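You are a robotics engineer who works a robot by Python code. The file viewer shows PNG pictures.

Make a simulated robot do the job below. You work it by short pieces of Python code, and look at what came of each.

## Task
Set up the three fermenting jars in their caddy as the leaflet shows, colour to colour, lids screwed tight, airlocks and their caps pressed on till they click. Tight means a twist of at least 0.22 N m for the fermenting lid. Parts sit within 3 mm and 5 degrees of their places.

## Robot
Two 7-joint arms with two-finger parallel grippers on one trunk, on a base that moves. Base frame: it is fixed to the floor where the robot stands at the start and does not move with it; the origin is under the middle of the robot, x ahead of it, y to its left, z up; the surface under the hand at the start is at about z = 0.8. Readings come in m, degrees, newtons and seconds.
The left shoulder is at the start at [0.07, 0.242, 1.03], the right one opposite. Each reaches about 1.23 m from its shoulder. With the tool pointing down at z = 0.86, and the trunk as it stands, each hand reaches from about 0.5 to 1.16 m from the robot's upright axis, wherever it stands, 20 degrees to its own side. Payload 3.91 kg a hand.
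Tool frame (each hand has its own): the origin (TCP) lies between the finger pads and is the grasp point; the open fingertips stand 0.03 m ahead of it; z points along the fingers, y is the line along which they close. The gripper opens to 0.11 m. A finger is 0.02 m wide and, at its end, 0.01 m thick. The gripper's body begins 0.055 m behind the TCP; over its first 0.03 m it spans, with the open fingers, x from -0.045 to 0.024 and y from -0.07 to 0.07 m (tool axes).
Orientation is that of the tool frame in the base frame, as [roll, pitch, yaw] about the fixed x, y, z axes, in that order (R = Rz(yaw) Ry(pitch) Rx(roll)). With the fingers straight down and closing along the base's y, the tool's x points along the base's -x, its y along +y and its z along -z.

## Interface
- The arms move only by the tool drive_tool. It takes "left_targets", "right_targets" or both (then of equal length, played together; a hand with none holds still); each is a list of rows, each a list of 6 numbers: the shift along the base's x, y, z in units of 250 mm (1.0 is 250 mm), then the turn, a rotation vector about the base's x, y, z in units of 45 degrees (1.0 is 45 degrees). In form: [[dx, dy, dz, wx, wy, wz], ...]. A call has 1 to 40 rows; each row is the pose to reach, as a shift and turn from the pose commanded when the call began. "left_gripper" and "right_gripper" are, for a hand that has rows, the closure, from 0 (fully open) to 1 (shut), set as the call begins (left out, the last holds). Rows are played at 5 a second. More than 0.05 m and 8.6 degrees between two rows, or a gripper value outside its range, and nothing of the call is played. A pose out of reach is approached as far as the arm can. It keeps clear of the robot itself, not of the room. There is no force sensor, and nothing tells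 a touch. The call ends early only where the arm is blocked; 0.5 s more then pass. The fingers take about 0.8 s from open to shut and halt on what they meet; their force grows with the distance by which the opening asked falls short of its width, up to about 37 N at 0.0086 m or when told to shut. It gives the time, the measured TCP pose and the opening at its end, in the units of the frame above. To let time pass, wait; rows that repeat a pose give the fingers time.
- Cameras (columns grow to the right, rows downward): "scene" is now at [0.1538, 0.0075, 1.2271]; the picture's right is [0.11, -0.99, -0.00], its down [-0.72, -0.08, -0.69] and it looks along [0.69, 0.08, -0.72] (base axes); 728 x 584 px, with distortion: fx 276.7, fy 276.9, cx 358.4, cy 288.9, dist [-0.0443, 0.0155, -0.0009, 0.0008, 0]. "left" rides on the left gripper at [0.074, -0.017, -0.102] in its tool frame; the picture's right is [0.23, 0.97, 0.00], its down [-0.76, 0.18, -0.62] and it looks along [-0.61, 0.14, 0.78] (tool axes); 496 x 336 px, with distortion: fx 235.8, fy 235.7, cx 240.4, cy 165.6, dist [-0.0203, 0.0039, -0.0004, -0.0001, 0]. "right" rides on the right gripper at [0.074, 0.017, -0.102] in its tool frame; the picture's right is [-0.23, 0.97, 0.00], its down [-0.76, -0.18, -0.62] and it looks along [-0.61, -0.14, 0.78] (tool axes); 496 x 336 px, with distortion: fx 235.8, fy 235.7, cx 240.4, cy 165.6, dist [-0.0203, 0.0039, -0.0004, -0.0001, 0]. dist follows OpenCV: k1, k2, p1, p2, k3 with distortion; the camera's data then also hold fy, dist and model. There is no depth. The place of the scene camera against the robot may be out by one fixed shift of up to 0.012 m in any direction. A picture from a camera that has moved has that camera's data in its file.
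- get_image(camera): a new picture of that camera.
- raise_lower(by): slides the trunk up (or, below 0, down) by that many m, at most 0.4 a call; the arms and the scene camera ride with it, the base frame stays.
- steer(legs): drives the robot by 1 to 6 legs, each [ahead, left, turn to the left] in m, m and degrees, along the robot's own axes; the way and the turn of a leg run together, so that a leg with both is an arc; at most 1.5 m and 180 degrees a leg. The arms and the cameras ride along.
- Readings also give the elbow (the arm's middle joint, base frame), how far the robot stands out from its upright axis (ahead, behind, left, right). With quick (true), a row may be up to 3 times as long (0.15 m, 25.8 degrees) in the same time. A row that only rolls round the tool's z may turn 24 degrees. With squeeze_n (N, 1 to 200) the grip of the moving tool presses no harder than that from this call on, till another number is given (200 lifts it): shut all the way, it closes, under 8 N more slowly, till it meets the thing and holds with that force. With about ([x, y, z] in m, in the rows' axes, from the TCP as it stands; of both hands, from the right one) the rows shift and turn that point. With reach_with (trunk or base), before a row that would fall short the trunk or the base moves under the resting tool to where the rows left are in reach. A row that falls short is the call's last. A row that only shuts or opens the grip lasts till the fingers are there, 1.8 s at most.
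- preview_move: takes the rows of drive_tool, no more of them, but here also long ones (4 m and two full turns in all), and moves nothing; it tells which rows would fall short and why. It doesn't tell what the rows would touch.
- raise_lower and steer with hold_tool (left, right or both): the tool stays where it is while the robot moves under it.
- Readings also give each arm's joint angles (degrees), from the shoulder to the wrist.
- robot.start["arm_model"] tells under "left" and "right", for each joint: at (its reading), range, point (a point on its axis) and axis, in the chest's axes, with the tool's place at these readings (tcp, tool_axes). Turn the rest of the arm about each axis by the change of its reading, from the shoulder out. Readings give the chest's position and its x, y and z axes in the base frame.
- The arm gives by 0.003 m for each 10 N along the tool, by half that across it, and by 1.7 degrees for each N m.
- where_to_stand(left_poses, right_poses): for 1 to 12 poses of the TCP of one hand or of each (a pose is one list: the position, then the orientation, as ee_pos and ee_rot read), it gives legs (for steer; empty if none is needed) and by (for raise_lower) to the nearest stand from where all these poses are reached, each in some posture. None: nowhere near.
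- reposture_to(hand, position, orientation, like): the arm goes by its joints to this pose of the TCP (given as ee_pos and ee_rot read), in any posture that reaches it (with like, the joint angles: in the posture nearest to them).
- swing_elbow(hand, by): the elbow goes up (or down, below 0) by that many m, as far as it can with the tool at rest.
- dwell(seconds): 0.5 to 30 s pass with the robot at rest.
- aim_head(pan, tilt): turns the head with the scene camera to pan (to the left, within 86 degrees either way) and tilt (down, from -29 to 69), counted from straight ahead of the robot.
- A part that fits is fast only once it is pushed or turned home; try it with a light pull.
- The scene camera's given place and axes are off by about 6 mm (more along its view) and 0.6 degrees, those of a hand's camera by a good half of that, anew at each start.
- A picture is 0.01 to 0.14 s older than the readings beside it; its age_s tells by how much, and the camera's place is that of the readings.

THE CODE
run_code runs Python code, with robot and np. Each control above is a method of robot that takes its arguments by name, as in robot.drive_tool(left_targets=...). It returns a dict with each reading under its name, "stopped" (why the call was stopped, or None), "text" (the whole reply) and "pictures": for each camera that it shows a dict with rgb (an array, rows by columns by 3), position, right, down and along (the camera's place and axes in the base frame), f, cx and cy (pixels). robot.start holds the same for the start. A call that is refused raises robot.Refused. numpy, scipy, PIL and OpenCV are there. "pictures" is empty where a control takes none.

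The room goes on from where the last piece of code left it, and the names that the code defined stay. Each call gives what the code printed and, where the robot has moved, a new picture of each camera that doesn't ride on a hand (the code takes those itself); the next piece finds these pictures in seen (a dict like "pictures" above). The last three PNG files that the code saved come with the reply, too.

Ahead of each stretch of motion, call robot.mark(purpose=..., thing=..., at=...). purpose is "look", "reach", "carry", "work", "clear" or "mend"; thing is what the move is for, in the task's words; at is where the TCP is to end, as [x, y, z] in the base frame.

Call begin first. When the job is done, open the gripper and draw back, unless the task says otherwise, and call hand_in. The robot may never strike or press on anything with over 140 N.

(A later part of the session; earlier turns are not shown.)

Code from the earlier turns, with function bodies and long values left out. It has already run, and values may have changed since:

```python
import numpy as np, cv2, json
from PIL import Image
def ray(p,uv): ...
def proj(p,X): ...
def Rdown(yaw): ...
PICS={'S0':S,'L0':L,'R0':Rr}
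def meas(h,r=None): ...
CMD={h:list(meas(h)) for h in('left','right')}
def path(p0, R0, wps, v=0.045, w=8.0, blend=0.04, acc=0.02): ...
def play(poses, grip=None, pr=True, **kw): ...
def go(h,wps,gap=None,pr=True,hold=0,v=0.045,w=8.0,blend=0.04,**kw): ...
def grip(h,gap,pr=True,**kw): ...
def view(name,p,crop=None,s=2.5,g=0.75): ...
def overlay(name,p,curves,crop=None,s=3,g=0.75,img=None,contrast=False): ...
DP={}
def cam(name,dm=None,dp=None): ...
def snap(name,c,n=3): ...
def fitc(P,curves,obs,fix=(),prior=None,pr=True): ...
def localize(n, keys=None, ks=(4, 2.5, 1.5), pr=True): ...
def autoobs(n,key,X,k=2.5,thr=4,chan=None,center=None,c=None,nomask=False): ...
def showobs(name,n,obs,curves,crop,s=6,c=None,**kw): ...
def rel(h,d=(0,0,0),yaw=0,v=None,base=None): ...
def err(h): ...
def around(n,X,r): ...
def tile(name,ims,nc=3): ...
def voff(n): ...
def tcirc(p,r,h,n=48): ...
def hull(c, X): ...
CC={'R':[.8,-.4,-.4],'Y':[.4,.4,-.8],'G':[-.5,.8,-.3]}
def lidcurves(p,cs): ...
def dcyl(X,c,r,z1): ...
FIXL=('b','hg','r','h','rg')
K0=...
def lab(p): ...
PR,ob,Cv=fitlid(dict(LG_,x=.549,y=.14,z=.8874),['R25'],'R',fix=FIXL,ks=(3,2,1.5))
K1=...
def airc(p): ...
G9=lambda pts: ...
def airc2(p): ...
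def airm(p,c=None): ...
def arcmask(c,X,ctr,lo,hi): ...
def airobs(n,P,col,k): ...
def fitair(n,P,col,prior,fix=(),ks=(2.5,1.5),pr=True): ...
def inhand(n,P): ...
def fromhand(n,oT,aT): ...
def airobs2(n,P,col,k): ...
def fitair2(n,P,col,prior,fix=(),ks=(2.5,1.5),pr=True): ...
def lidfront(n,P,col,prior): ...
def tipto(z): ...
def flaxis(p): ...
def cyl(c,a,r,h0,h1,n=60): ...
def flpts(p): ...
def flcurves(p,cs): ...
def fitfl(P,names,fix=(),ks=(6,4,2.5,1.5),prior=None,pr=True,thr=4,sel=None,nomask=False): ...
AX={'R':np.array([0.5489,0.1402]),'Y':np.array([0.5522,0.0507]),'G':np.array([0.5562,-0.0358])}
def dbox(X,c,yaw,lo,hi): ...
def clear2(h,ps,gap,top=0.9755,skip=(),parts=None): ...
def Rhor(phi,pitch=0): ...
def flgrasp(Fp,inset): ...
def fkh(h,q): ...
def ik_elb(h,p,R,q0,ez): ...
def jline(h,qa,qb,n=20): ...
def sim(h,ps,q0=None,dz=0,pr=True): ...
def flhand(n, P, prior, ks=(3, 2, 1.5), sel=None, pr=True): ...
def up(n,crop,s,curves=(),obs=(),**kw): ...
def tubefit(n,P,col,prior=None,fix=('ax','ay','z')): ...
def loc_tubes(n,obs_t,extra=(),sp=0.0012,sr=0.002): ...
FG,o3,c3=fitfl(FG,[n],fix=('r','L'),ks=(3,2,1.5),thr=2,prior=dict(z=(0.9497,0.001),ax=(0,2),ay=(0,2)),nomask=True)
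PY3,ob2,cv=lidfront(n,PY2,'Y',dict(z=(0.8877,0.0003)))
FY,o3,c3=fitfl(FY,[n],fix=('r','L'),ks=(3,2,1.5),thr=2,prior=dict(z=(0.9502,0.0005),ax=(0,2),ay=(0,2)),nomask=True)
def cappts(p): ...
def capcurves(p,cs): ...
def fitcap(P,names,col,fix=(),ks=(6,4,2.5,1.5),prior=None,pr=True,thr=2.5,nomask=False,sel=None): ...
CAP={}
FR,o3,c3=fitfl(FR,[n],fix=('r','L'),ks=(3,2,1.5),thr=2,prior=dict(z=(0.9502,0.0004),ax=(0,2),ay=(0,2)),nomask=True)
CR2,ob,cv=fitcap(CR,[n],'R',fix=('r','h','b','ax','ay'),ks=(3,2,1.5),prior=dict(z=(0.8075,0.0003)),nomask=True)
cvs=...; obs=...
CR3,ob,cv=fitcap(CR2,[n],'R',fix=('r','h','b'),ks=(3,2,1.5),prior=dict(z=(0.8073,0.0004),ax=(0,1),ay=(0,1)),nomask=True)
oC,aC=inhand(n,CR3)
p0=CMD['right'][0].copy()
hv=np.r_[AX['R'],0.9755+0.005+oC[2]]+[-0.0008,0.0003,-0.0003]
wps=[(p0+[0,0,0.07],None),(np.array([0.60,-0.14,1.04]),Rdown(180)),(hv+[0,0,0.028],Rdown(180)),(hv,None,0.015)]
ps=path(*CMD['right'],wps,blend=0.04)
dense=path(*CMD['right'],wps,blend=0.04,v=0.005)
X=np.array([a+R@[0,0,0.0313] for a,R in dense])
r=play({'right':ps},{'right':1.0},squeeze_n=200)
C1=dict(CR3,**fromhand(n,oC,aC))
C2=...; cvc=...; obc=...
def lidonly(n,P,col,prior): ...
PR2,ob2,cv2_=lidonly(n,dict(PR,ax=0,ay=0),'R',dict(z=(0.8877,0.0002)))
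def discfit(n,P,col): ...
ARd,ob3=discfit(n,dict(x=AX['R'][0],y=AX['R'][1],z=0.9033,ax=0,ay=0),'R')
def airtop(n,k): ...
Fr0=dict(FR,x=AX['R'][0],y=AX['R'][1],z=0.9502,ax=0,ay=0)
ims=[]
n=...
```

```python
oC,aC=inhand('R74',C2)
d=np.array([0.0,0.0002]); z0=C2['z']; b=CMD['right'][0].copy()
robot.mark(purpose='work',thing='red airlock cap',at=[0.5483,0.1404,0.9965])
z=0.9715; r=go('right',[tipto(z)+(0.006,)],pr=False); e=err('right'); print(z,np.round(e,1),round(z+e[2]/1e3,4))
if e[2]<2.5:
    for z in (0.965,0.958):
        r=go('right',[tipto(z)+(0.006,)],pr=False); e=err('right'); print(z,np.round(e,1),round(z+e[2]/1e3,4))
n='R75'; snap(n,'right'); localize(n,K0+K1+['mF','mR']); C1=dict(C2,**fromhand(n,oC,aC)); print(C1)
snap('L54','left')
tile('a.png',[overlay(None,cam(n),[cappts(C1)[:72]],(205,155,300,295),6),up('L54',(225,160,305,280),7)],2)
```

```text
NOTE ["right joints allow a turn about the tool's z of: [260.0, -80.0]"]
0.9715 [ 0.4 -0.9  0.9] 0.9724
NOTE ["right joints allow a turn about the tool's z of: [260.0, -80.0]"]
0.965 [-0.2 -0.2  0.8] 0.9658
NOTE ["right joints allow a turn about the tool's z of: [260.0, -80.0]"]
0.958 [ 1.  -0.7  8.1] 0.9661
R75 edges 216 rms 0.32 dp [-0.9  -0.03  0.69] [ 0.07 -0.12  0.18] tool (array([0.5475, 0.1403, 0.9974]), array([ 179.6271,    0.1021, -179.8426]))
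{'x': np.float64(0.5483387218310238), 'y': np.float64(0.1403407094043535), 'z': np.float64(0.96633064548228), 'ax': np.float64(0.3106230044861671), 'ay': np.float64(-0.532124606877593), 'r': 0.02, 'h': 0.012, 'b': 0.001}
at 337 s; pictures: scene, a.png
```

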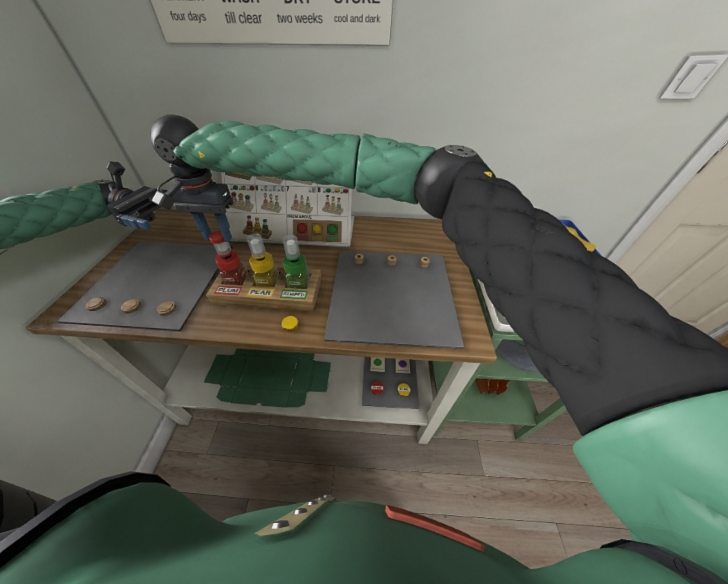

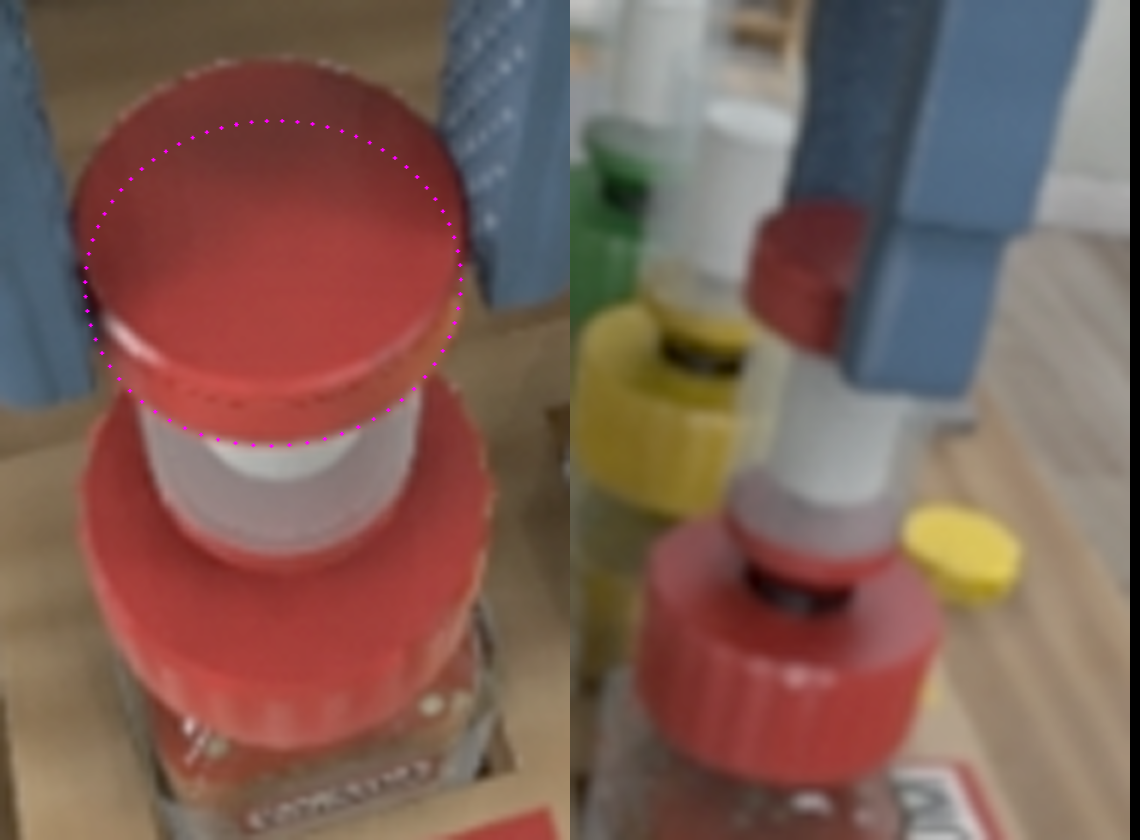

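```python
z=0.9688; r=go('right',[tipto(z)+(0.008,)],pr=False); e=err('right'); print(z,np.round(e,1),round(z+e[2]/1e3,4))
n='R76'; snap(n,'right'); localize(n,K0+K1+['mF','mR']); print(fromhand(n,oC,aC))
for n in ('R75','R76'):
    P_,ob2,cv2_=lidonly(n,dict(PR2,z=0.8877+(0.002 if n=='R76' else 0)),'R',dict(x=(0.548,0.0002)))
snap('L55','left')
tile('a.png',[overlay(None,cam(n),[],(205,155,300,310),5) for n in ('R75','R76')]+[up(n,(225,130,305,280),5) for n in ('L54','L55')],4)
```

```text
NOTE ["right joints allow a turn about the tool's z of: [260.0, -80.0]"]
0.9688 [ 0.  -0.3 -2.9] 0.9659
R76 edges 218 rms 0.32 dp [ 0.15 -0.09  0.4 ] [ 0.05 -0.13  0.26] tool (array([0.5482, 0.1401, 0.9986]), array([ 179.7927,    0.0633, -179.8347]))
{'x': np.float64(0.5490112915479338), 'y': np.float64(0.14011556257674315), 'z': np.float64(0.9675307425144597), 'ax': np.float64(0.14506251417487245), 'ay': np.float64(-0.4938110122626707)}
x=0.5479(0.0001) y=0.1405(0.0001) z=0.8878(0.0005) rms 0.40
x=0.5480(0.0001) y=0.1401(0.0001) z=0.8907(0.0004) rms 0.38
at 338 s; pictures: scene, a.png
```

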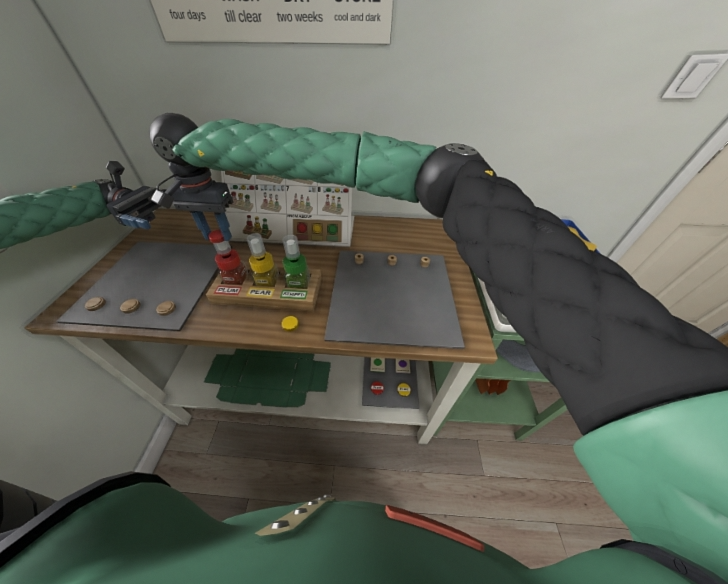

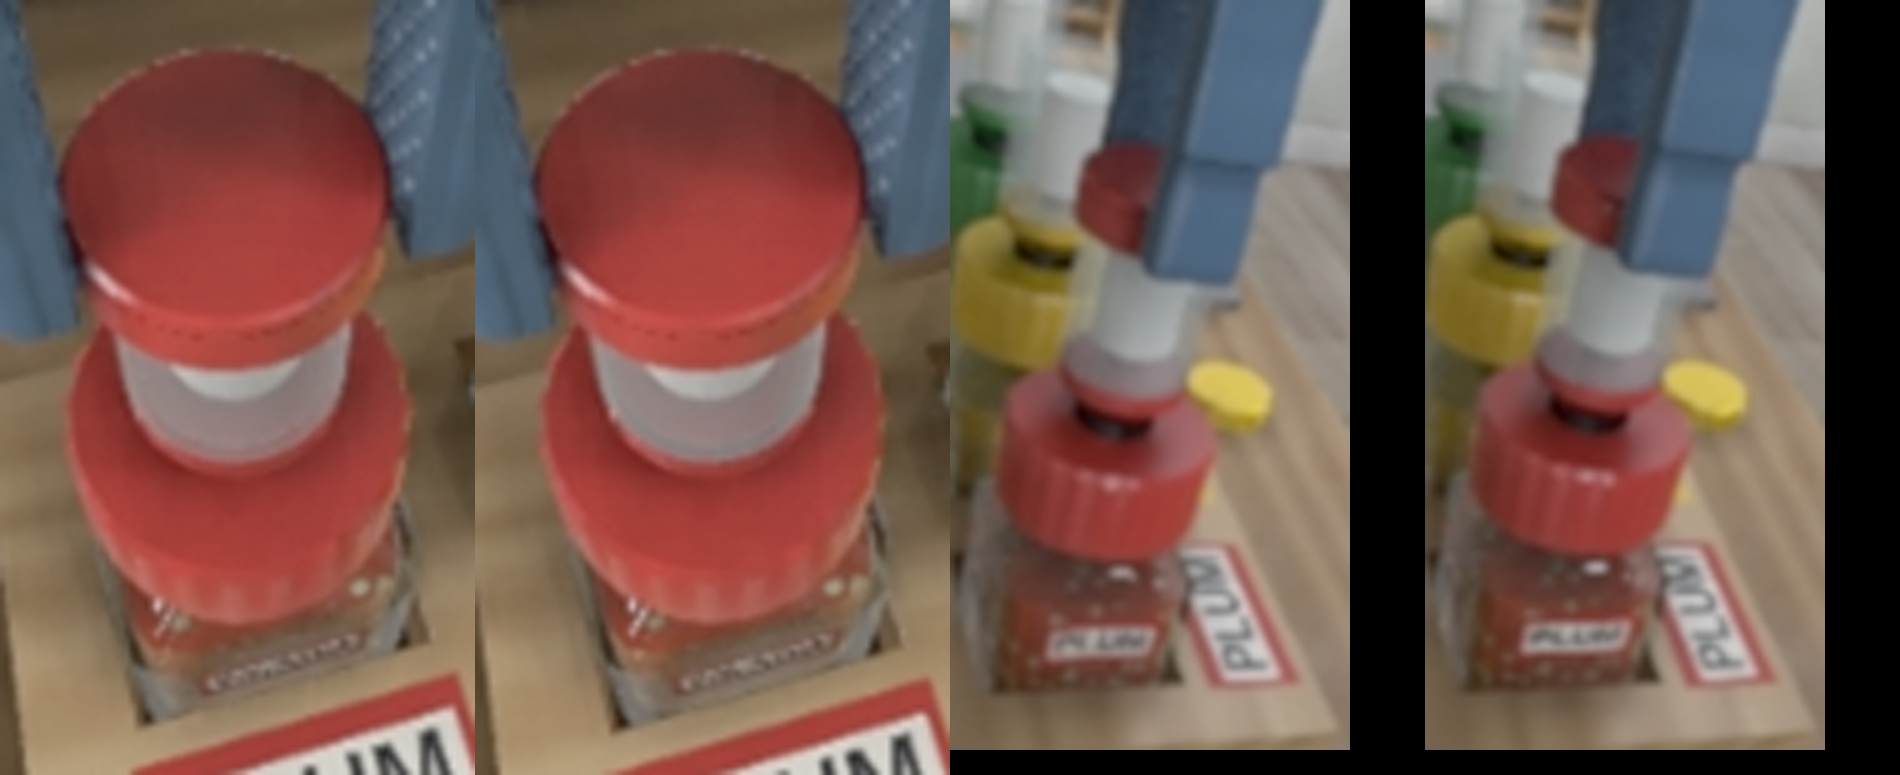

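```python
r=go('right',[tipto(0.9658)+(0.006,)],pr=False); print(err('right'),meas('right')[0])
p0=CMD['right'][0].copy()
robot.mark(purpose='clear',thing='red airlock cap',at=[p0[0],p0[1],1.04])
grip('right',0.054,pr=False)
hv=np.array([CAP['Y']['x'],CAP['Y']['y'],0.878])
wps=[(p0+[0,0,0.05],None),(np.array([0.455,-0.01,1.03]),None),(hv+[0,0,0.07],None),(hv,None,0.03)]
ps=path(*CMD['right'],wps,blend=0.03); dense=path(*CMD['right'],wps,blend=0.03,v=0.005)
clear2('right',[a for a in dense if np.linalg.norm(a[0][:2]-p0[:2])>0.002],0.054,top=0.979); sim('right',ps)
clear2('right',[(hv-[0,0,z],Rdown(180)) for z in (0,0.02,0.046)],0.054,top=0.979)
for yaw in (0,20,40,-30):
    print(yaw); clear2('right',[(np.array([CAP['G']['x'],CAP['G']['y'],0.832+z]),Rdown(yaw)) for z in np.arange(0,0.22,0.01)],0.054,top=0.979)
robot.mark(purpose='reach',thing='yellow airlock cap',at=[hv[0],hv[1],0.832])
r=play({'right':ps})
snap('R77','right'); view('a.png',PICS['R77'],s=2.2)
```

```text
NOTE ["right joints allow a turn about the tool's z of: [260.0, -80.0]"]
[-0.3    -0.2     0.6846] [0.5478 0.1405 0.9978]
NOTE ["right joints allow a turn about the tool's z of: [260.0, -80.0]"]
   body [('lidY', 49.6), ('lidG', 51.1), ('airY', 56.7)]
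   cam [('airR', 152.5), ('airG', 156.3), ('table', 159.9)]
   wrist [('airG', 63.0), ('airY', 89.5), ('lidG', 92.5)]
   fing [('airR', 28.9), ('airY', 33.3), ('caddy', 38.2)]
  n 11 q end [ 82.   7. -92. 111. -98.  90. -76.] qmin [ 82. -12. -92.  77. -98.  90. -91.] qmax [ 93.   7. -83. 111. -88.  97. -76.] 
  maxdq [2. 4. 2. 8. 3. 2. 4.] elb end [ 0.507 -0.533  1.084] min z 1.084 max y -0.353 err 0.0002
   body [('jarY', 45.0), ('lidY', 45.4), ('lidG', 47.1)]
   cam [('table', 113.9), ('caddy', 136.0), ('lidG', 146.9)]
   wrist [('airG', 55.8), ('lidG', 62.0), ('jarG', 80.0)]
   fing [('table', 1.7), ('caddy', 36.9), ('jarG', 82.5)]
0
   body [('lidG', 18.9), ('jarG', 19.6), ('lidY', 23.4)]
   cam [('leaf', 71.4), ('table', 113.9), ('lidG', 120.8)]
   wrist [('airG', 37.0), ('airY', 42.1), ('lidG', 46.6)]
   fing [('table', 1.7), ('caddy', 34.1), ('lidG', 53.8)]
20
   body [('lidY', 2.2), ('jarY', 3.7), ('airY', 13.5)]
   cam [('leaf', 69.0), ('table', 113.9), ('lidG', 127.5)]
   wrist [('airG', 36.4), ('airY', 41.5), ('lidG', 45.8)]
   fing [('table', 1.7), ('caddy', 22.8), ('lidY', 43.6)]
40
   body [('lidY', 0.0), ('jarY', 2.0), ('airY', 7.2)]
   cam [('leaf', 75.5), ('table', 113.9), ('lidY', 116.5)]
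   wrist [('airG', 36.1), ('airY', 41.5), ('lidG', 46.9)]
   fing [('table', 1.7), ('caddy', 10.5), ('jarY', 32.4)]
-30
   body [('lidG', 0.0), ('airG', 0.2), ('jarG', 2.0)]
   cam [('leaf', 89.6), ('lidG', 100.1), ('airG', 108.4)]
   wrist [('airG', 36.7), ('airY', 41.6), ('lidG', 45.8)]
   fing [('table', 1.7), ('caddy', 13.4), ('lidG', 33.1)]
right n 11 t 341.9 pos [ 0.4337 -0.0419  0.8789] err mm [-1.9 -0.3  0.9] deg [ 0.2 -0.  -0.1] gap 0.0541 
   q [82.6, 7.3, -92.1, 110.7, -98.6, 89.5, -76.5] elb [0.506, -0.5414, 1.0818] out [0.795, 0.27, 0.842, 0.342]
NOTE ["right joints allow a turn about the tool's z of: [250.0, -90.0]"]
at 342 s; pictures: scene, a.png
```

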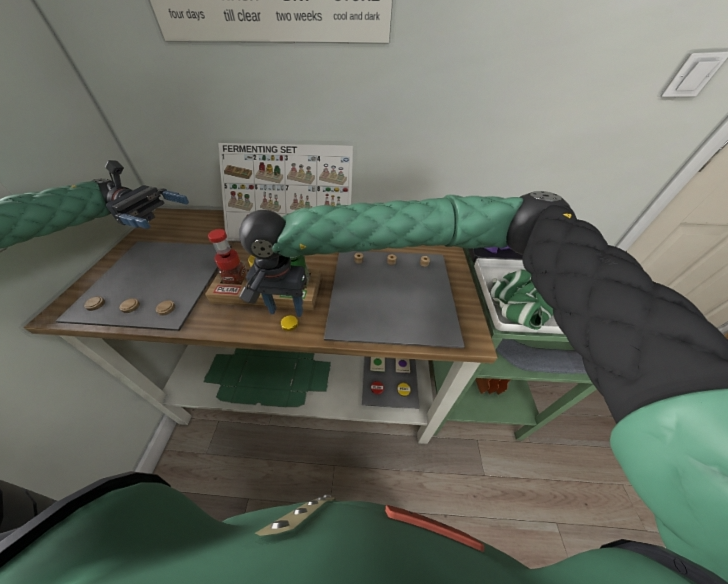

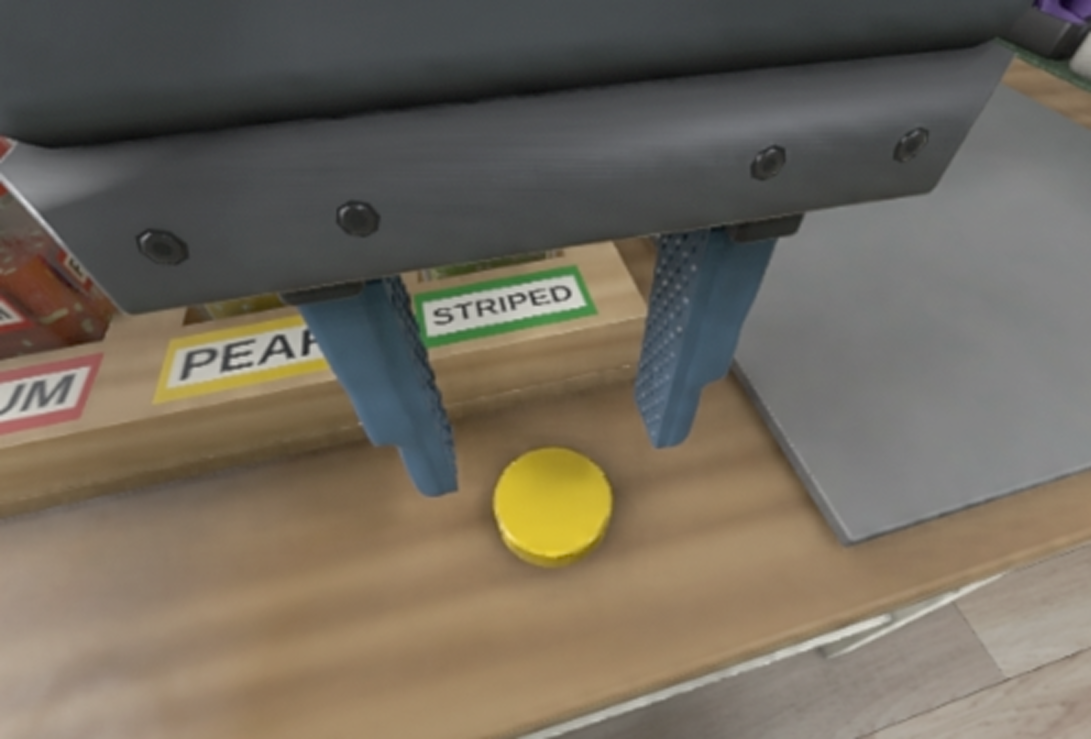

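```python
KN=['l1F','l1N','l1L','l2F','l2N','l2R','l0N','l0R','nL','nN','cR']
n='R77'; localize(n,KN)
def captop(n,P,col,prior,fix=('r','h','b','ax','ay')):
    # far half of the outline plus the near top edge
    c=cam(n); cv=lambda p:{'t':tcirc(p,p['r']-0.0003,p['h']-0.0005,60),'s':hull(c,cappts(p))}
    for k in (3,2,1.5):
        o=autoobs(n,'s',cv(P)['s'],k,2,CC[col],nomask=True); ctr=proj(c,np.array([P['x'],P['y'],P['z']+P['h']])); pts=o[2]; ob=[(n,'s',pts[pts[:,1]>ctr[1]-2])]
        o=autoobs(n,'s',cv(P)['s'],k,1.2,np.array(CC[col])-0.25*np.array([.58]*3),nomask=True); pts=o[2]; pts=pts[pts[:,1]<ctr[1]-2]
        if len(pts): ob.append((n,'s',pts))
        P=fitc(P,cv,ob,fix=fix,prior=prior,pr=k==1.5)
    return P,ob,cv(P)
CY,ob,cv=captop(n,dict(CAP['Y'],h=0.012),'Y',dict(z=(0.8003,0.0003))); print(voff(n))
a=showobs(None,n,ob,[cv['s']],(205,185,295,275),7)
tg=np.array([CY['x'],CY['y'],0.8003+0.0025+0.03])+voff(n)*0.6
assert np.linalg.norm(tg[:2]-hv[:2])<0.004
r=go('right',[(tg,None,0.018)],gap=0.052)
n='R78'; snap(n,'right'); localize(n,KN)
CY2,ob,cv=captop(n,CY,'Y',dict(z=(0.8003,0.0003))); print(inhand(n,CY2))
tile('a.png',[a,showobs(None,n,ob,[cv['s']],(185,140,315,250),6)],2)
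```

```text
R77 edges 35 rms 0.27 dp [ 0.75  0.28 -0.52] [-0.07  0.01  0.  ] tool (array([ 0.4355, -0.0423,  0.8779]), array([179.9558,  -0.0369, 179.9082]))
x=0.4356(0.0002) y=-0.0420(0.0001) z=0.7998(0.0004) rms 0.62
[0.0001 0.0008 0.0001]
right n 4 t 343.0 pos [ 0.4355 -0.0424  0.8329] err mm [-0.2 -0.9  0. ] deg [-0.1  0.1 -0.1] gap 0.0521 
   q [80.2, 7.3, -94.9, 109.6, -101.7, 87.4, -77.1] elb [0.5013, -0.5433, 1.0596] out [0.795, 0.27, 0.842, 0.344]
NOTE ["right joints allow a turn about the tool's z of: [260.0, -90.0]"]
R78 edges 4 rms 0.06 dp [-0.02 -0.15  0.12] [-0.  0. -0.] tool (array([ 0.4357, -0.0428,  0.8329]), array([-179.9294,   -0.171 ,  179.8624]))
x=0.4358(0.0002) y=-0.0419(0.0001) z=0.7996(0.0002) rms 0.52
(array([-0.0002,  0.001 ,  0.0333]), array([ 0.003 , -0.0012, -1.    ]))
at 343 s; pictures: scene, a.png
```

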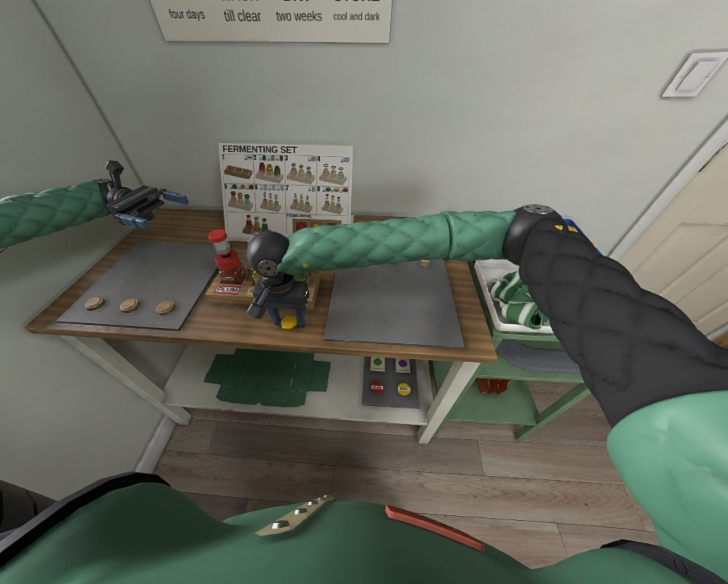

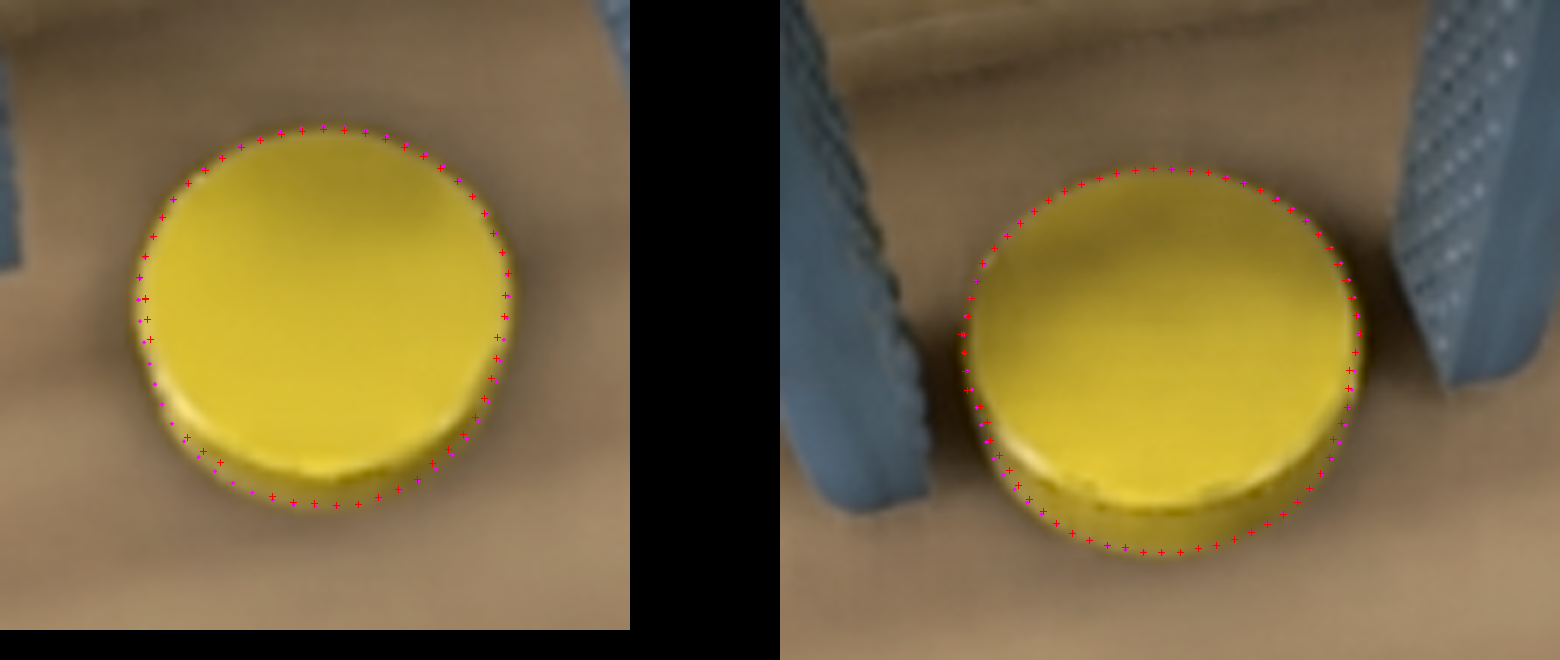

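```python
r=play({'right':[rel('right',(0,0.0005,-0.0008))]},{'right':1.0},squeeze_n=7)
assert 0.037<r['right_finger_gap']<0.042
n='R79'; snap(n,'right'); DP[n]=DP['R78'].copy()
CY3,ob,cv=captop(n,CY2,'Y',dict(z=(0.8,0.0004),ax=(0,1),ay=(0,1)),fix=('r','h','b')); oC,aC=inhand(n,CY3); print(oC,aC)
AX['Y']=np.array([0.5517,0.0504])
p0=CMD['right'][0].copy(); hv=np.r_[AX['Y'],0.9755+0.005+oC[2]]+[-0.0003,0.0003,0.0]
wps=[(p0+[0,0,0.13],None),(np.array([0.47,-0.01,1.045]),Rdown(168)),(hv+[0,0,0.028],Rdown(150)),(hv,None,0.015)]
ps=path(*CMD['right'],wps,blend=0.04); dense=path(*CMD['right'],wps,blend=0.04,v=0.005); clear2('right',dense[5:],0.04,top=0.979)
X=np.array([a+R@[0,0,0.0325] for a,R in dense]); print([round(dcyl(X,AX[k],0.0172+0.02,0.9755),4) for k in 'GYR'])
robot.mark(purpose='carry',thing='yellow airlock cap',at=list(hv-[0,0,0.014]))
r=play({'right':ps},{'right':1.0},squeeze_n=200)
n='R80'; snap(n,'right'); localize(n,K0+K1+['nF','nL'])
C1=dict(CY3,**fromhand(n,oC,aC))
C2,obc,cvc=captop(n,C1,'Y',dict(z=(C1['z'],0.0003),ax=(C1['ax'],.5),ay=(C1['ay'],.5)),fix=('r','h','b')); print(C1['x'],C1['y'],inhand(n,C2))
PY4,ob2,cv2_=lidonly(n,dict(PY3,ax=0,ay=0),'Y',dict(z=(0.8877,0.0002)))
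AYd,ob3=discfit(n,dict(x=AX['Y'][0],y=AX['Y'][1],z=0.9033,ax=0,ay=0),'Y')
tile('a.png',[showobs(None,n,obc+ob2+ob3,[cvc['s'],cv2_['s'],airm(AYd)['cb'],airm(AYd)['rim']],(205,155,300,295),6),overlay(None,cam(n),[],None,2.2)],2)
```

```text
right n 1 t 344.4 pos [ 0.4355 -0.0407  0.8316] err mm [-0.2  0.3 -0.5] deg [-0.2  0.1 -0.1] gap 0.0392 
   q [80.2, 7.1, -95.0, 109.4, -101.7, 87.4, -77.0] elb [0.5025, -0.543, 1.0579] out [0.795, 0.27, 0.842, 0.342]
NOTE ["right joints allow a turn about the tool's z of: [260.0, -90.0]"]
x=0.4357(0.0001) y=-0.0409(0.0001) z=0.7998(0.0002) ax=0.2770(0.3984) ay=0.0190(0.3636) rms 0.43
[-0.0002  0.      0.0324] [ 0.0025 -0.0078 -1.    ]
   body [('lidY', 45.3), ('lidG', 47.2), ('jarY', 55.1)]
   cam [('airR', 124.5), ('airY', 130.0), ('table', 144.0)]
   wrist [('airG', 58.4), ('lidG', 80.4), ('airY', 85.6)]
   fing [('airY', 4.9), ('table', 31.8), ('caddy', 37.4)]
[np.float64(0.0495), np.float64(0.0049), np.float64(0.0526)]
right n 11 t 347.0 pos [0.5524 0.0516 1.0118] err mm [ 1.   0.9 -1.1] deg [-0.31  0.06 -0.  ] gap 0.0389 
   q [91.2, -2.2, -85.1, 88.4, -89.5, 94.9, -59.4] elb [0.5086, -0.4545, 1.1658] out [0.795, 0.27, 0.842, 0.306]
NOTE ["right joints allow a turn about the tool's z of: [230.0, -110.0]"]
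R80 edges 134 rms 0.26 dp [0.62 0.4  0.59] [-0.07  0.    0.25] tool (array([0.5523, 0.0519, 1.0121]), array([-179.7226,    0.0977,  150.1803]))
x=0.5526(0.0001) y=0.0518(0.0001) z=0.9796(0.0001) ax=0.0456(0.2454) ay=-0.2639(0.2457) rms 0.51
0.5524690412336545 0.05165228568166553 (array([-0.0003,  0.0002,  0.0325]), array([ 0.0019, -0.0078, -1.    ]))
x=0.5517(0.0001) y=0.0507(0.0001) z=0.8877(0.0001) rms 0.38
x=0.5518(0.0001) y=0.0503(0.0001) rms 0.13
at 347 s; pictures: scene
```

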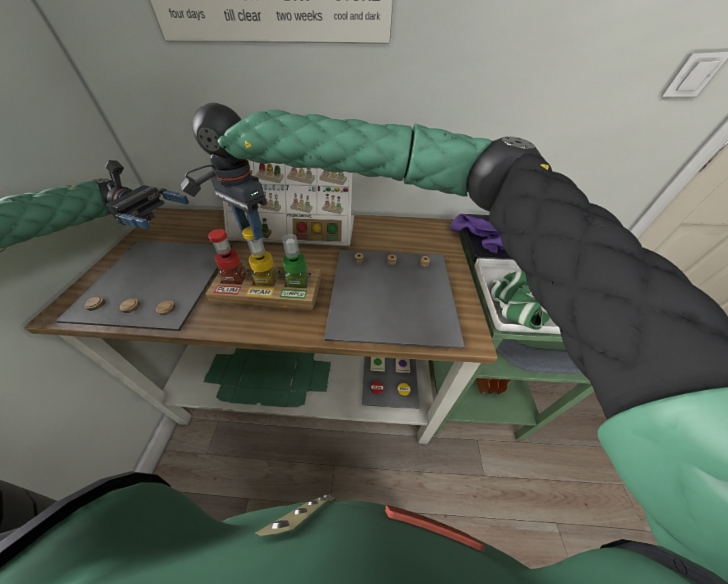

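```python
oC,aC=inhand('R80',C2)
r=go('right',[rel('right',(-0.0004,-0.0009,-0.0025),v=0.006)],pr=False); print(err('right'))
n='R81'; snap(n,'right'); localize(n,K0+K1+['nF','nL'])
C1=dict(C2,**fromhand(n,oC,aC)); print({k:round(float(v),4) for k,v in C1.items()})
PY4,ob2,cv2_=lidonly(n,dict(PY3,ax=0,ay=0),'Y',dict(z=(0.8877,0.0002)))
AYd,ob3=discfit(n,dict(x=AX['Y'][0],y=AX['Y'][1],z=0.9033,ax=0,ay=0),'Y')
showobs('b.png',n,ob2+ob3,[hull(cam(n),cappts(C1)),cv2_['s'],airm(AYd)['cb'],airm(AYd)['rim']],(205,155,300,295),6);
```

```text
NOTE ["right joints allow a turn about the tool's z of: [230.0, -110.0]"]
[ 0.7    -0.5     0.2838]
R81 edges 133 rms 0.27 dp [ 0.31  0.76 -0.4 ] [-0.04 -0.01  0.27] tool (array([0.5522, 0.0505, 1.0104]), array([-179.6967,    0.1937,  150.2119]))
{'x': 0.5526, 'y': 0.0503, 'z': 0.9779, 'ax': -0.0245, 'ay': -0.3343, 'r': 0.02, 'h': 0.012, 'b': 0.001}
x=0.5517(0.0001) y=0.0507(0.0001) z=0.8877(0.0001) rms 0.35
x=0.5518(0.0001) y=0.0505(0.0001) rms 0.09
at 348 s; pictures: scene, b.png
```

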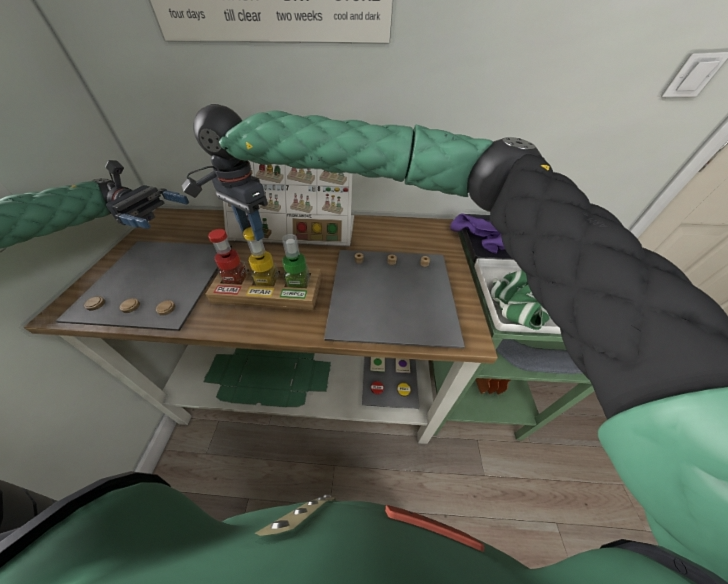

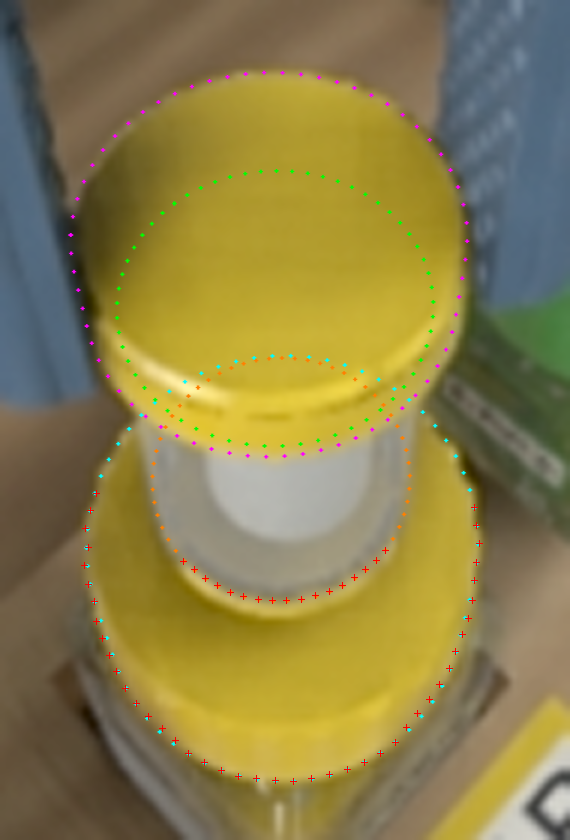

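```python
d=np.array([-0.0006,0.0001]); z0=C1['z']; b=CMD['right'][0].copy()
robot.mark(purpose='work',thing='yellow airlock cap',at=[0.5517,0.0505,0.9985])
z=0.971; r=go('right',[tipto(0.977)+(0.004,),tipto(z)+(0.005,)],blend=0.001,pr=False); e=err('right'); print(z,np.round(e,1),round(z+e[2]/1e3,4))
assert e[2]<2.5
z=0.9575; r=go('right',[tipto(z)+(0.006,)],pr=False); e=err('right'); print(z,np.round(e,1),round(z+e[2]/1e3,4))
n='R82'; snap(n,'right'); localize(n,K0+K1+['nF','nL']); print(fromhand(n,oC,aC)); snap('L56','left')
assert abs(fromhand(n,oC,aC)['z']-0.9663)<0.001
z=0.9695; r=go('right',[tipto(z)+(0.008,)],pr=False); e=err('right'); print(z,np.round(e,1),round(z+e[2]/1e3,4))
n='R83'; snap(n,'right'); localize(n,K0+K1+['nF','nL']); print(fromhand(n,oC,aC)); snap('L57','left')
tile('a.png',[overlay(None,cam(n),[],(205,155,300,310),4) for n in ('R82','R83')]+[up(n,(245,180,315,290),5.5) for n in ('L56','L57')],4)
```

```text
NOTE ["right joints allow a turn about the tool's z of: [230.0, -110.0]"]
0.971 [-0.1  0.6 -0.3] 0.9707
NOTE ["right joints allow a turn about the tool's z of: [230.0, -110.0]"]
0.9575 [ 0.5 -0.1  7.5] 0.965
R82 edges 139 rms 0.28 dp [-0.05  1.04  0.5 ] [-0.06 -0.01  0.25] tool (array([0.5511, 0.0507, 0.9986]), array([179.8657,   0.2654, 150.1544]))
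{'x': np.float64(0.5516461590081774), 'y': np.float64(0.05076525551583527), 'z': np.float64(0.9661537836045236), 'ax': np.float64(0.3190994124336032), 'ay': np.float64(-0.614219376282066)}
NOTE ["right joints allow a turn about the tool's z of: [230.0, -110.0]"]
0.9695 [ 0.8  0.4 -1.7] 0.9678
R83 edges 139 rms 0.23 dp [-0.68  0.73  0.39] [-0.1   0.02  0.2 ] tool (array([0.5513, 0.0503, 1.0005]), array([179.9366,   0.1179, 150.2483]))
{'x': np.float64(0.5517148847137381), 'y': np.float64(0.05038800963880287), 'z': np.float64(0.9680547758520903), 'ax': np.float64(0.3317826958283631), 'ay': np.float64(-0.450500049476456)}
at 350 s; pictures: scene, a.png
```

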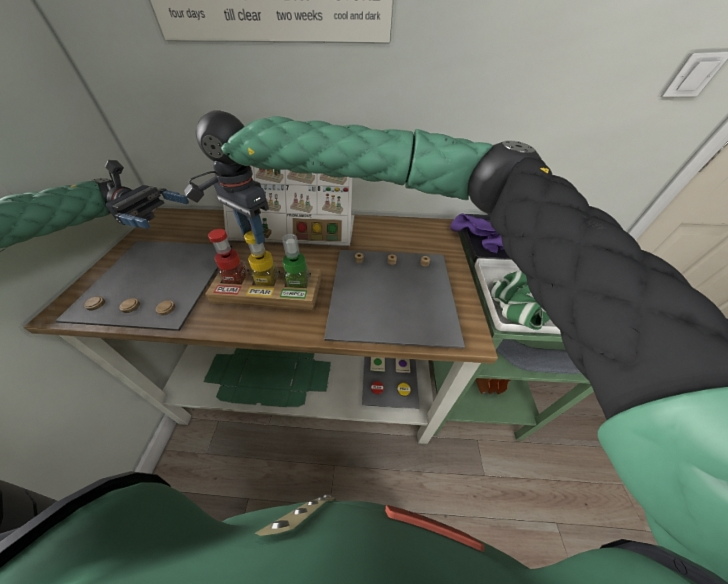

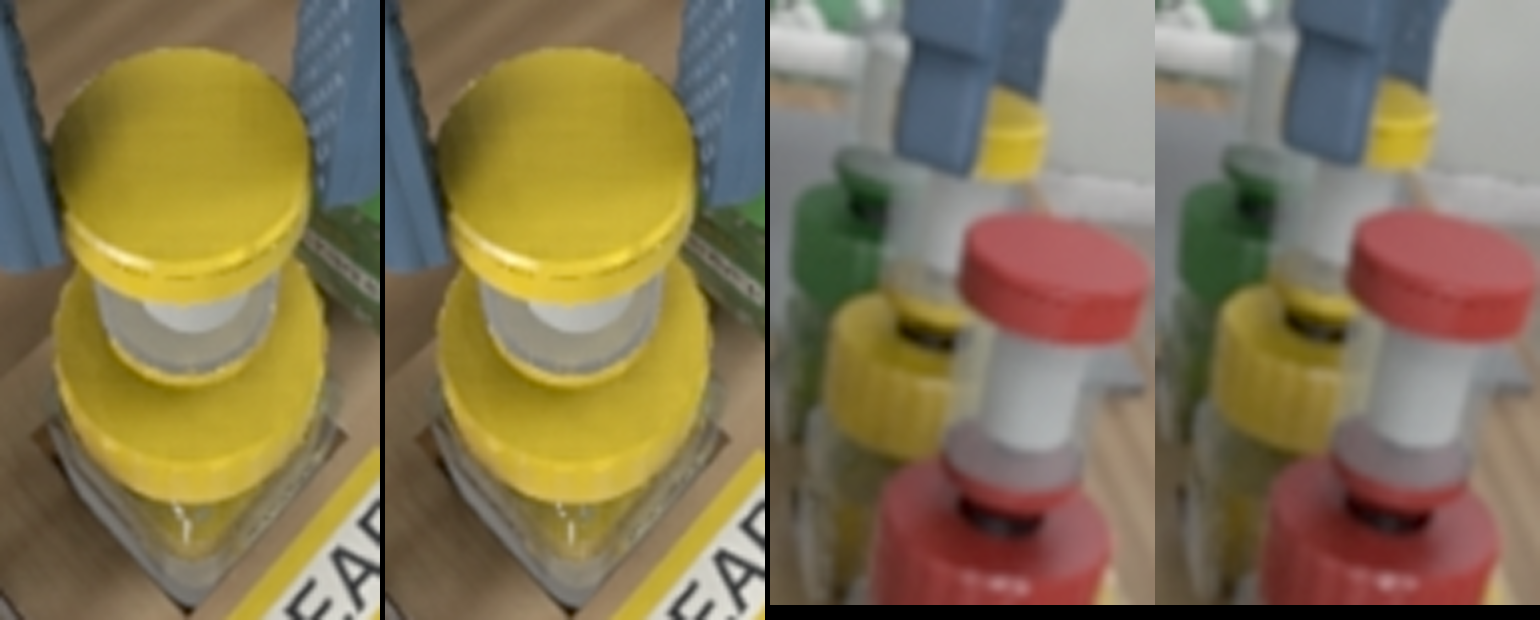

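```python
r=go('right',[tipto(0.9668)+(0.006,)],pr=False); print(err('right'),meas('right')[0])
p0=CMD['right'][0].copy()
robot.mark(purpose='clear',thing='yellow airlock cap',at=[p0[0],p0[1],1.04])
grip('right',0.054,pr=False)
hv=np.array([CAP['G']['x']+0.001,CAP['G']['y'],0.878]); Rg=Rdown(1)
wps=[(p0+[0,0,0.04],None),(np.array([hv[0],hv[1],1.04]),Rdown(50)),(np.r_[hv[:2],0.95],Rg),(hv,None,0.03)]
ps=path(*CMD['right'],wps,blend=0.025); dense=path(*CMD['right'],wps,blend=0.025,v=0.005,w=2)
clear2('right',[a for a in dense if np.linalg.norm(a[0][:2]-p0[:2])>0.002],0.054,top=0.979); q,E=sim('right',ps+path(hv,Rg,[(hv-[0,0,0.046],None)]))
_,_,pts=fkh('right',q[-1]); seg=pts[3]+(pts[5]-pts[3])*np.linspace(0,1,50)[:,None]; print('forearm axis to green airlock',dcyl(seg,AX['G'],0.0172,0.9755))
robot.mark(purpose='reach',thing='green airlock cap',at=[hv[0],hv[1],0.832])
r=play({'right':ps})
snap('R84','right'); view('a.png',PICS['R84'],s=2.2)
```

```text
NOTE ["right joints allow a turn about the tool's z of: [230.0, -110.0]"]
[-0.4    -0.      0.2083] [0.55   0.0499 0.9995]
NOTE ["right joints allow a turn about the tool's z of: [230.0, -110.0]"]
   body [('lidG', 28.7), ('lidY', 30.9), ('airG', 31.8)]
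   cam [('leaf', 93.7), ('airG', 130.9), ('lidG', 137.2)]
   wrist [('airG', 46.3), ('airY', 51.1), ('lidG', 80.6)]
   fing [('airY', 26.0), ('caddy', 37.1), ('airG', 40.3)]
  n 27 q end [ 83.   1. -94.  79. -96.  84.  78.] qmin [ 83.  -2. -94.  79. -96.  84. -59.] qmax [ 93.   1. -84.  89. -87.  96.  78.] 
  maxdq [2. 0. 1. 1. 1. 1. 8.] elb end [ 0.508 -0.471  1.082] min z 1.082 max y -0.445 err 0.0001
forearm axis to green airlock 0.08047477322201706
right n 24 t 356.5 pos [0.6491 0.0044 0.8766] err mm [-0.4 -1.3 -1.4] deg [-0.1  0.2  0.3] gap 0.0538 
   q [84.2, 1.2, -90.9, 80.0, -95.8, 87.7, 77.5] elb [0.5095, -0.4841, 1.0977] out [0.851, 0.27, 0.842, 0.308]
NOTE ["right joints allow a turn about the tool's z of: [90.0, -240.0]"]
at 356 s; pictures: scene, a.png
```

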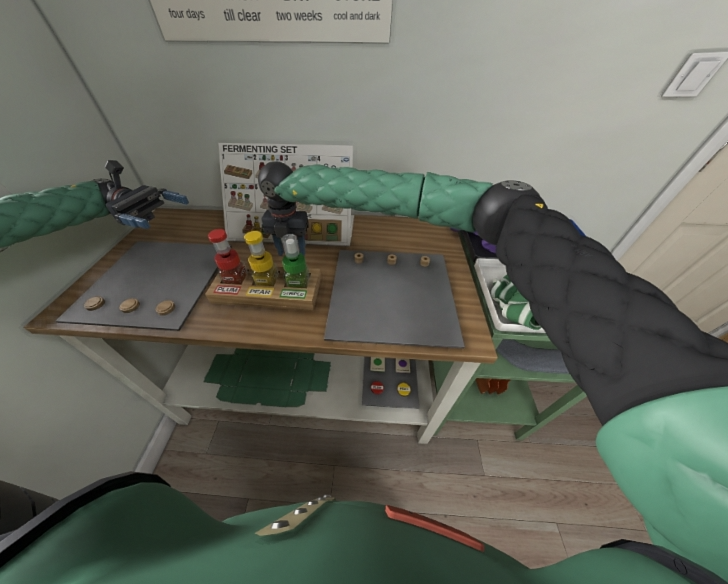

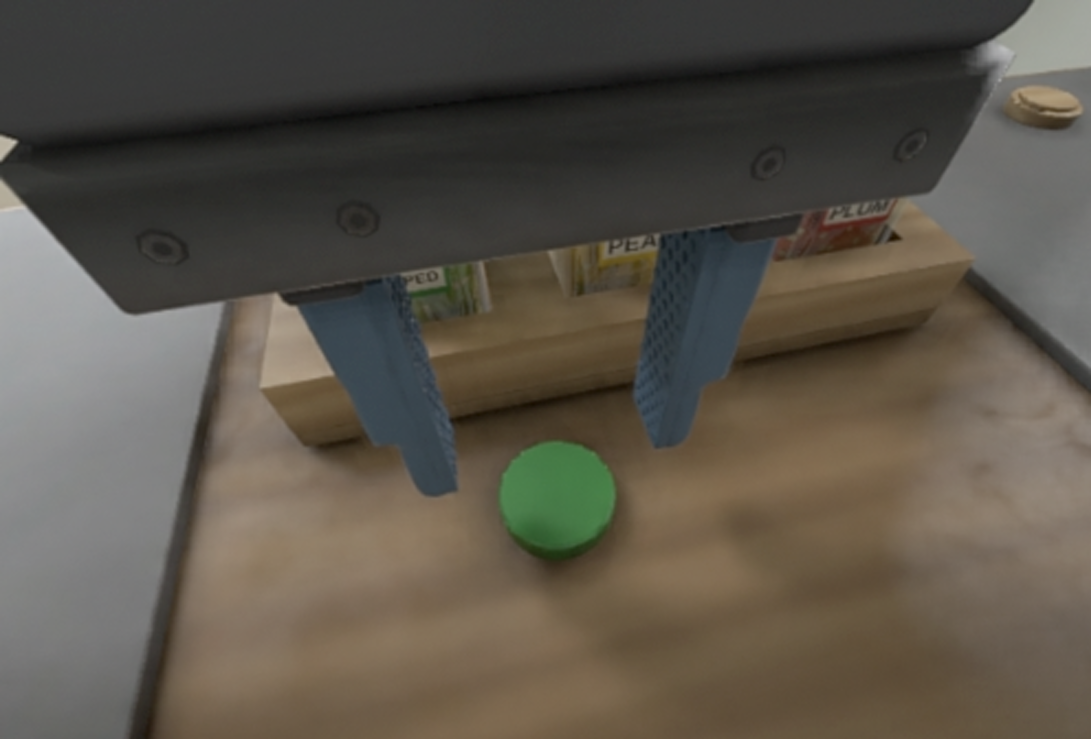

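```python
KF=['cF','cR','cL','nL','mR']
n='R84'; localize(n,KF)
CG,ob,cv=captop(n,dict(CAP['G'],h=0.012),'G',dict(z=(0.8003,0.0003))); print(voff(n))
a=showobs(None,n,ob,[cv['s']],(205,180,295,270),7)
snap('L58','left'); tile('b.png',[a,up('L58',(200,130,420,336),3.5)],2)
```

```text
R84 edges 25 rms 0.3 dp [0.24 0.47 0.01] [ 0.07 -0.02 -0.02] tool (array([0.6498, 0.0038, 0.8767]), array([179.9945,   0.1453,   1.3179]))
x=0.6484(0.0001) y=0.0052(0.0001) z=0.8002(0.0001) rms 0.36
[-0.0003  0.0019  0.0013]
at 356 s; pictures: b.png
```

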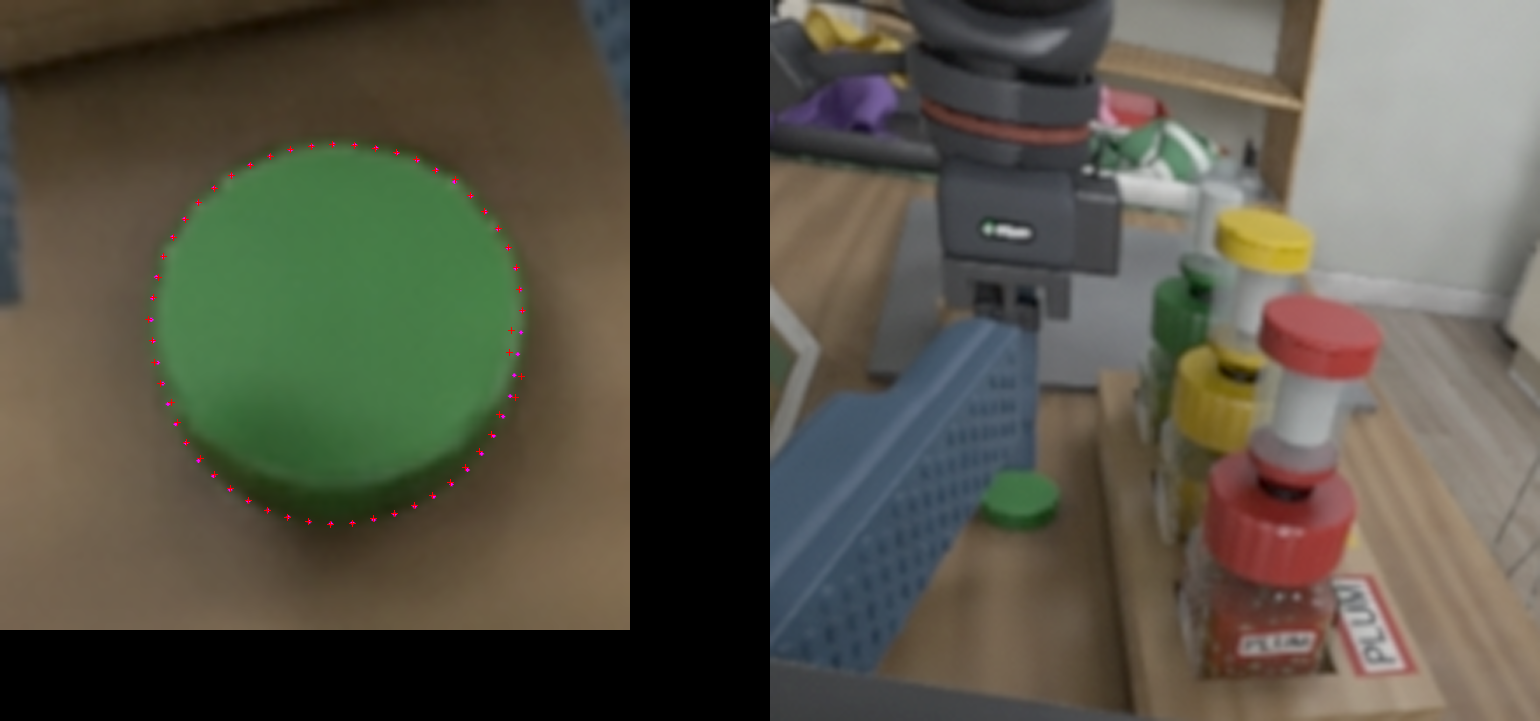

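```python
c=cam('L58')
def L58uv(x,y):
    # tile coords -> raw pixel
    xx=(x-770)/3.5; yy=y/3.5; W_=220;H_=206
    fx=200+(W_-xx); fy=130+(H_-yy); return (495-fx+0.5,335-fy+0.5)
for px in [(1118,272),(1118,178),(1070,315),(940,262),(1110,20)]:
    v=ray(c,[L58uv(*px)])[0]; o=c['position']
    print(px,[np.round(o+v*(y-o[1])/v[1]-cam('R84')['tool'][0],3) for y in (0.005,0.04,0.075)])
```

```text
(1118, 272) [array([-0.046,  0.001,  0.058]), array([-0.044,  0.036,  0.071]), array([-0.041,  0.071,  0.084])]
(1118, 178) [array([-0.044,  0.001,  0.098]), array([-0.041,  0.036,  0.108]), array([-0.039,  0.071,  0.117])]
(1070, 315) [array([-0.026,  0.001,  0.035]), array([-0.025,  0.036,  0.05 ]), array([-0.024,  0.071,  0.066])]
(940, 262) [array([0.028, 0.001, 0.052]), array([0.024, 0.036, 0.066]), array([0.02 , 0.071, 0.08 ])]
(1110, 20) [array([-0.037,  0.001,  0.155]), array([-0.035,  0.036,  0.159]), array([-0.033,  0.071,  0.163])]
at 356 s; pictures: none, as the robot has not moved
```

```python
tg=np.array([CG['x'],CG['y'],0.8003+0.0025+0.03])+voff('R84')*0.5
r=go('right',[(tg,None,0.018)],gap=0.052)
n='R85'; snap(n,'right'); localize(n,KF)
CG2,ob,cv=captop(n,CG,'G',dict(z=(0.8003,0.0003))); print(inhand(n,CG2))
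showobs('a.png',n,ob,[cv['s']],(185,140,315,250),6);
```

```text
right n 3 t 357.6 pos [0.6482 0.0066 0.8331] err mm [-0.1  0.5 -0.3] deg [-0.1 -0.1 -0.2] gap 0.0517 
   q [81.9, 0.8, -92.8, 79.2, -98.0, 85.4, 77.9] elb [0.5041, -0.4802, 1.0755] out [0.848, 0.27, 0.842, 0.307]
NOTE ["right joints allow a turn about the tool's z of: [110.0, -240.0]"]
R85 edges 8 rms 0.16 dp [-0.    0.01 -0.58] [-0.02 -0.02 -0.01] tool (array([0.6484, 0.0056, 0.8324]), array([179.8505,  -0.1699,   0.7302]))
x=0.6491(0.0001) y=0.0054(0.0000) z=0.8003(0.0001) rms 0.38
(array([0.0005, 0.0002, 0.0321]), array([ 0.003 ,  0.0026, -1.    ]))
at 358 s; pictures: scene, a.png
```

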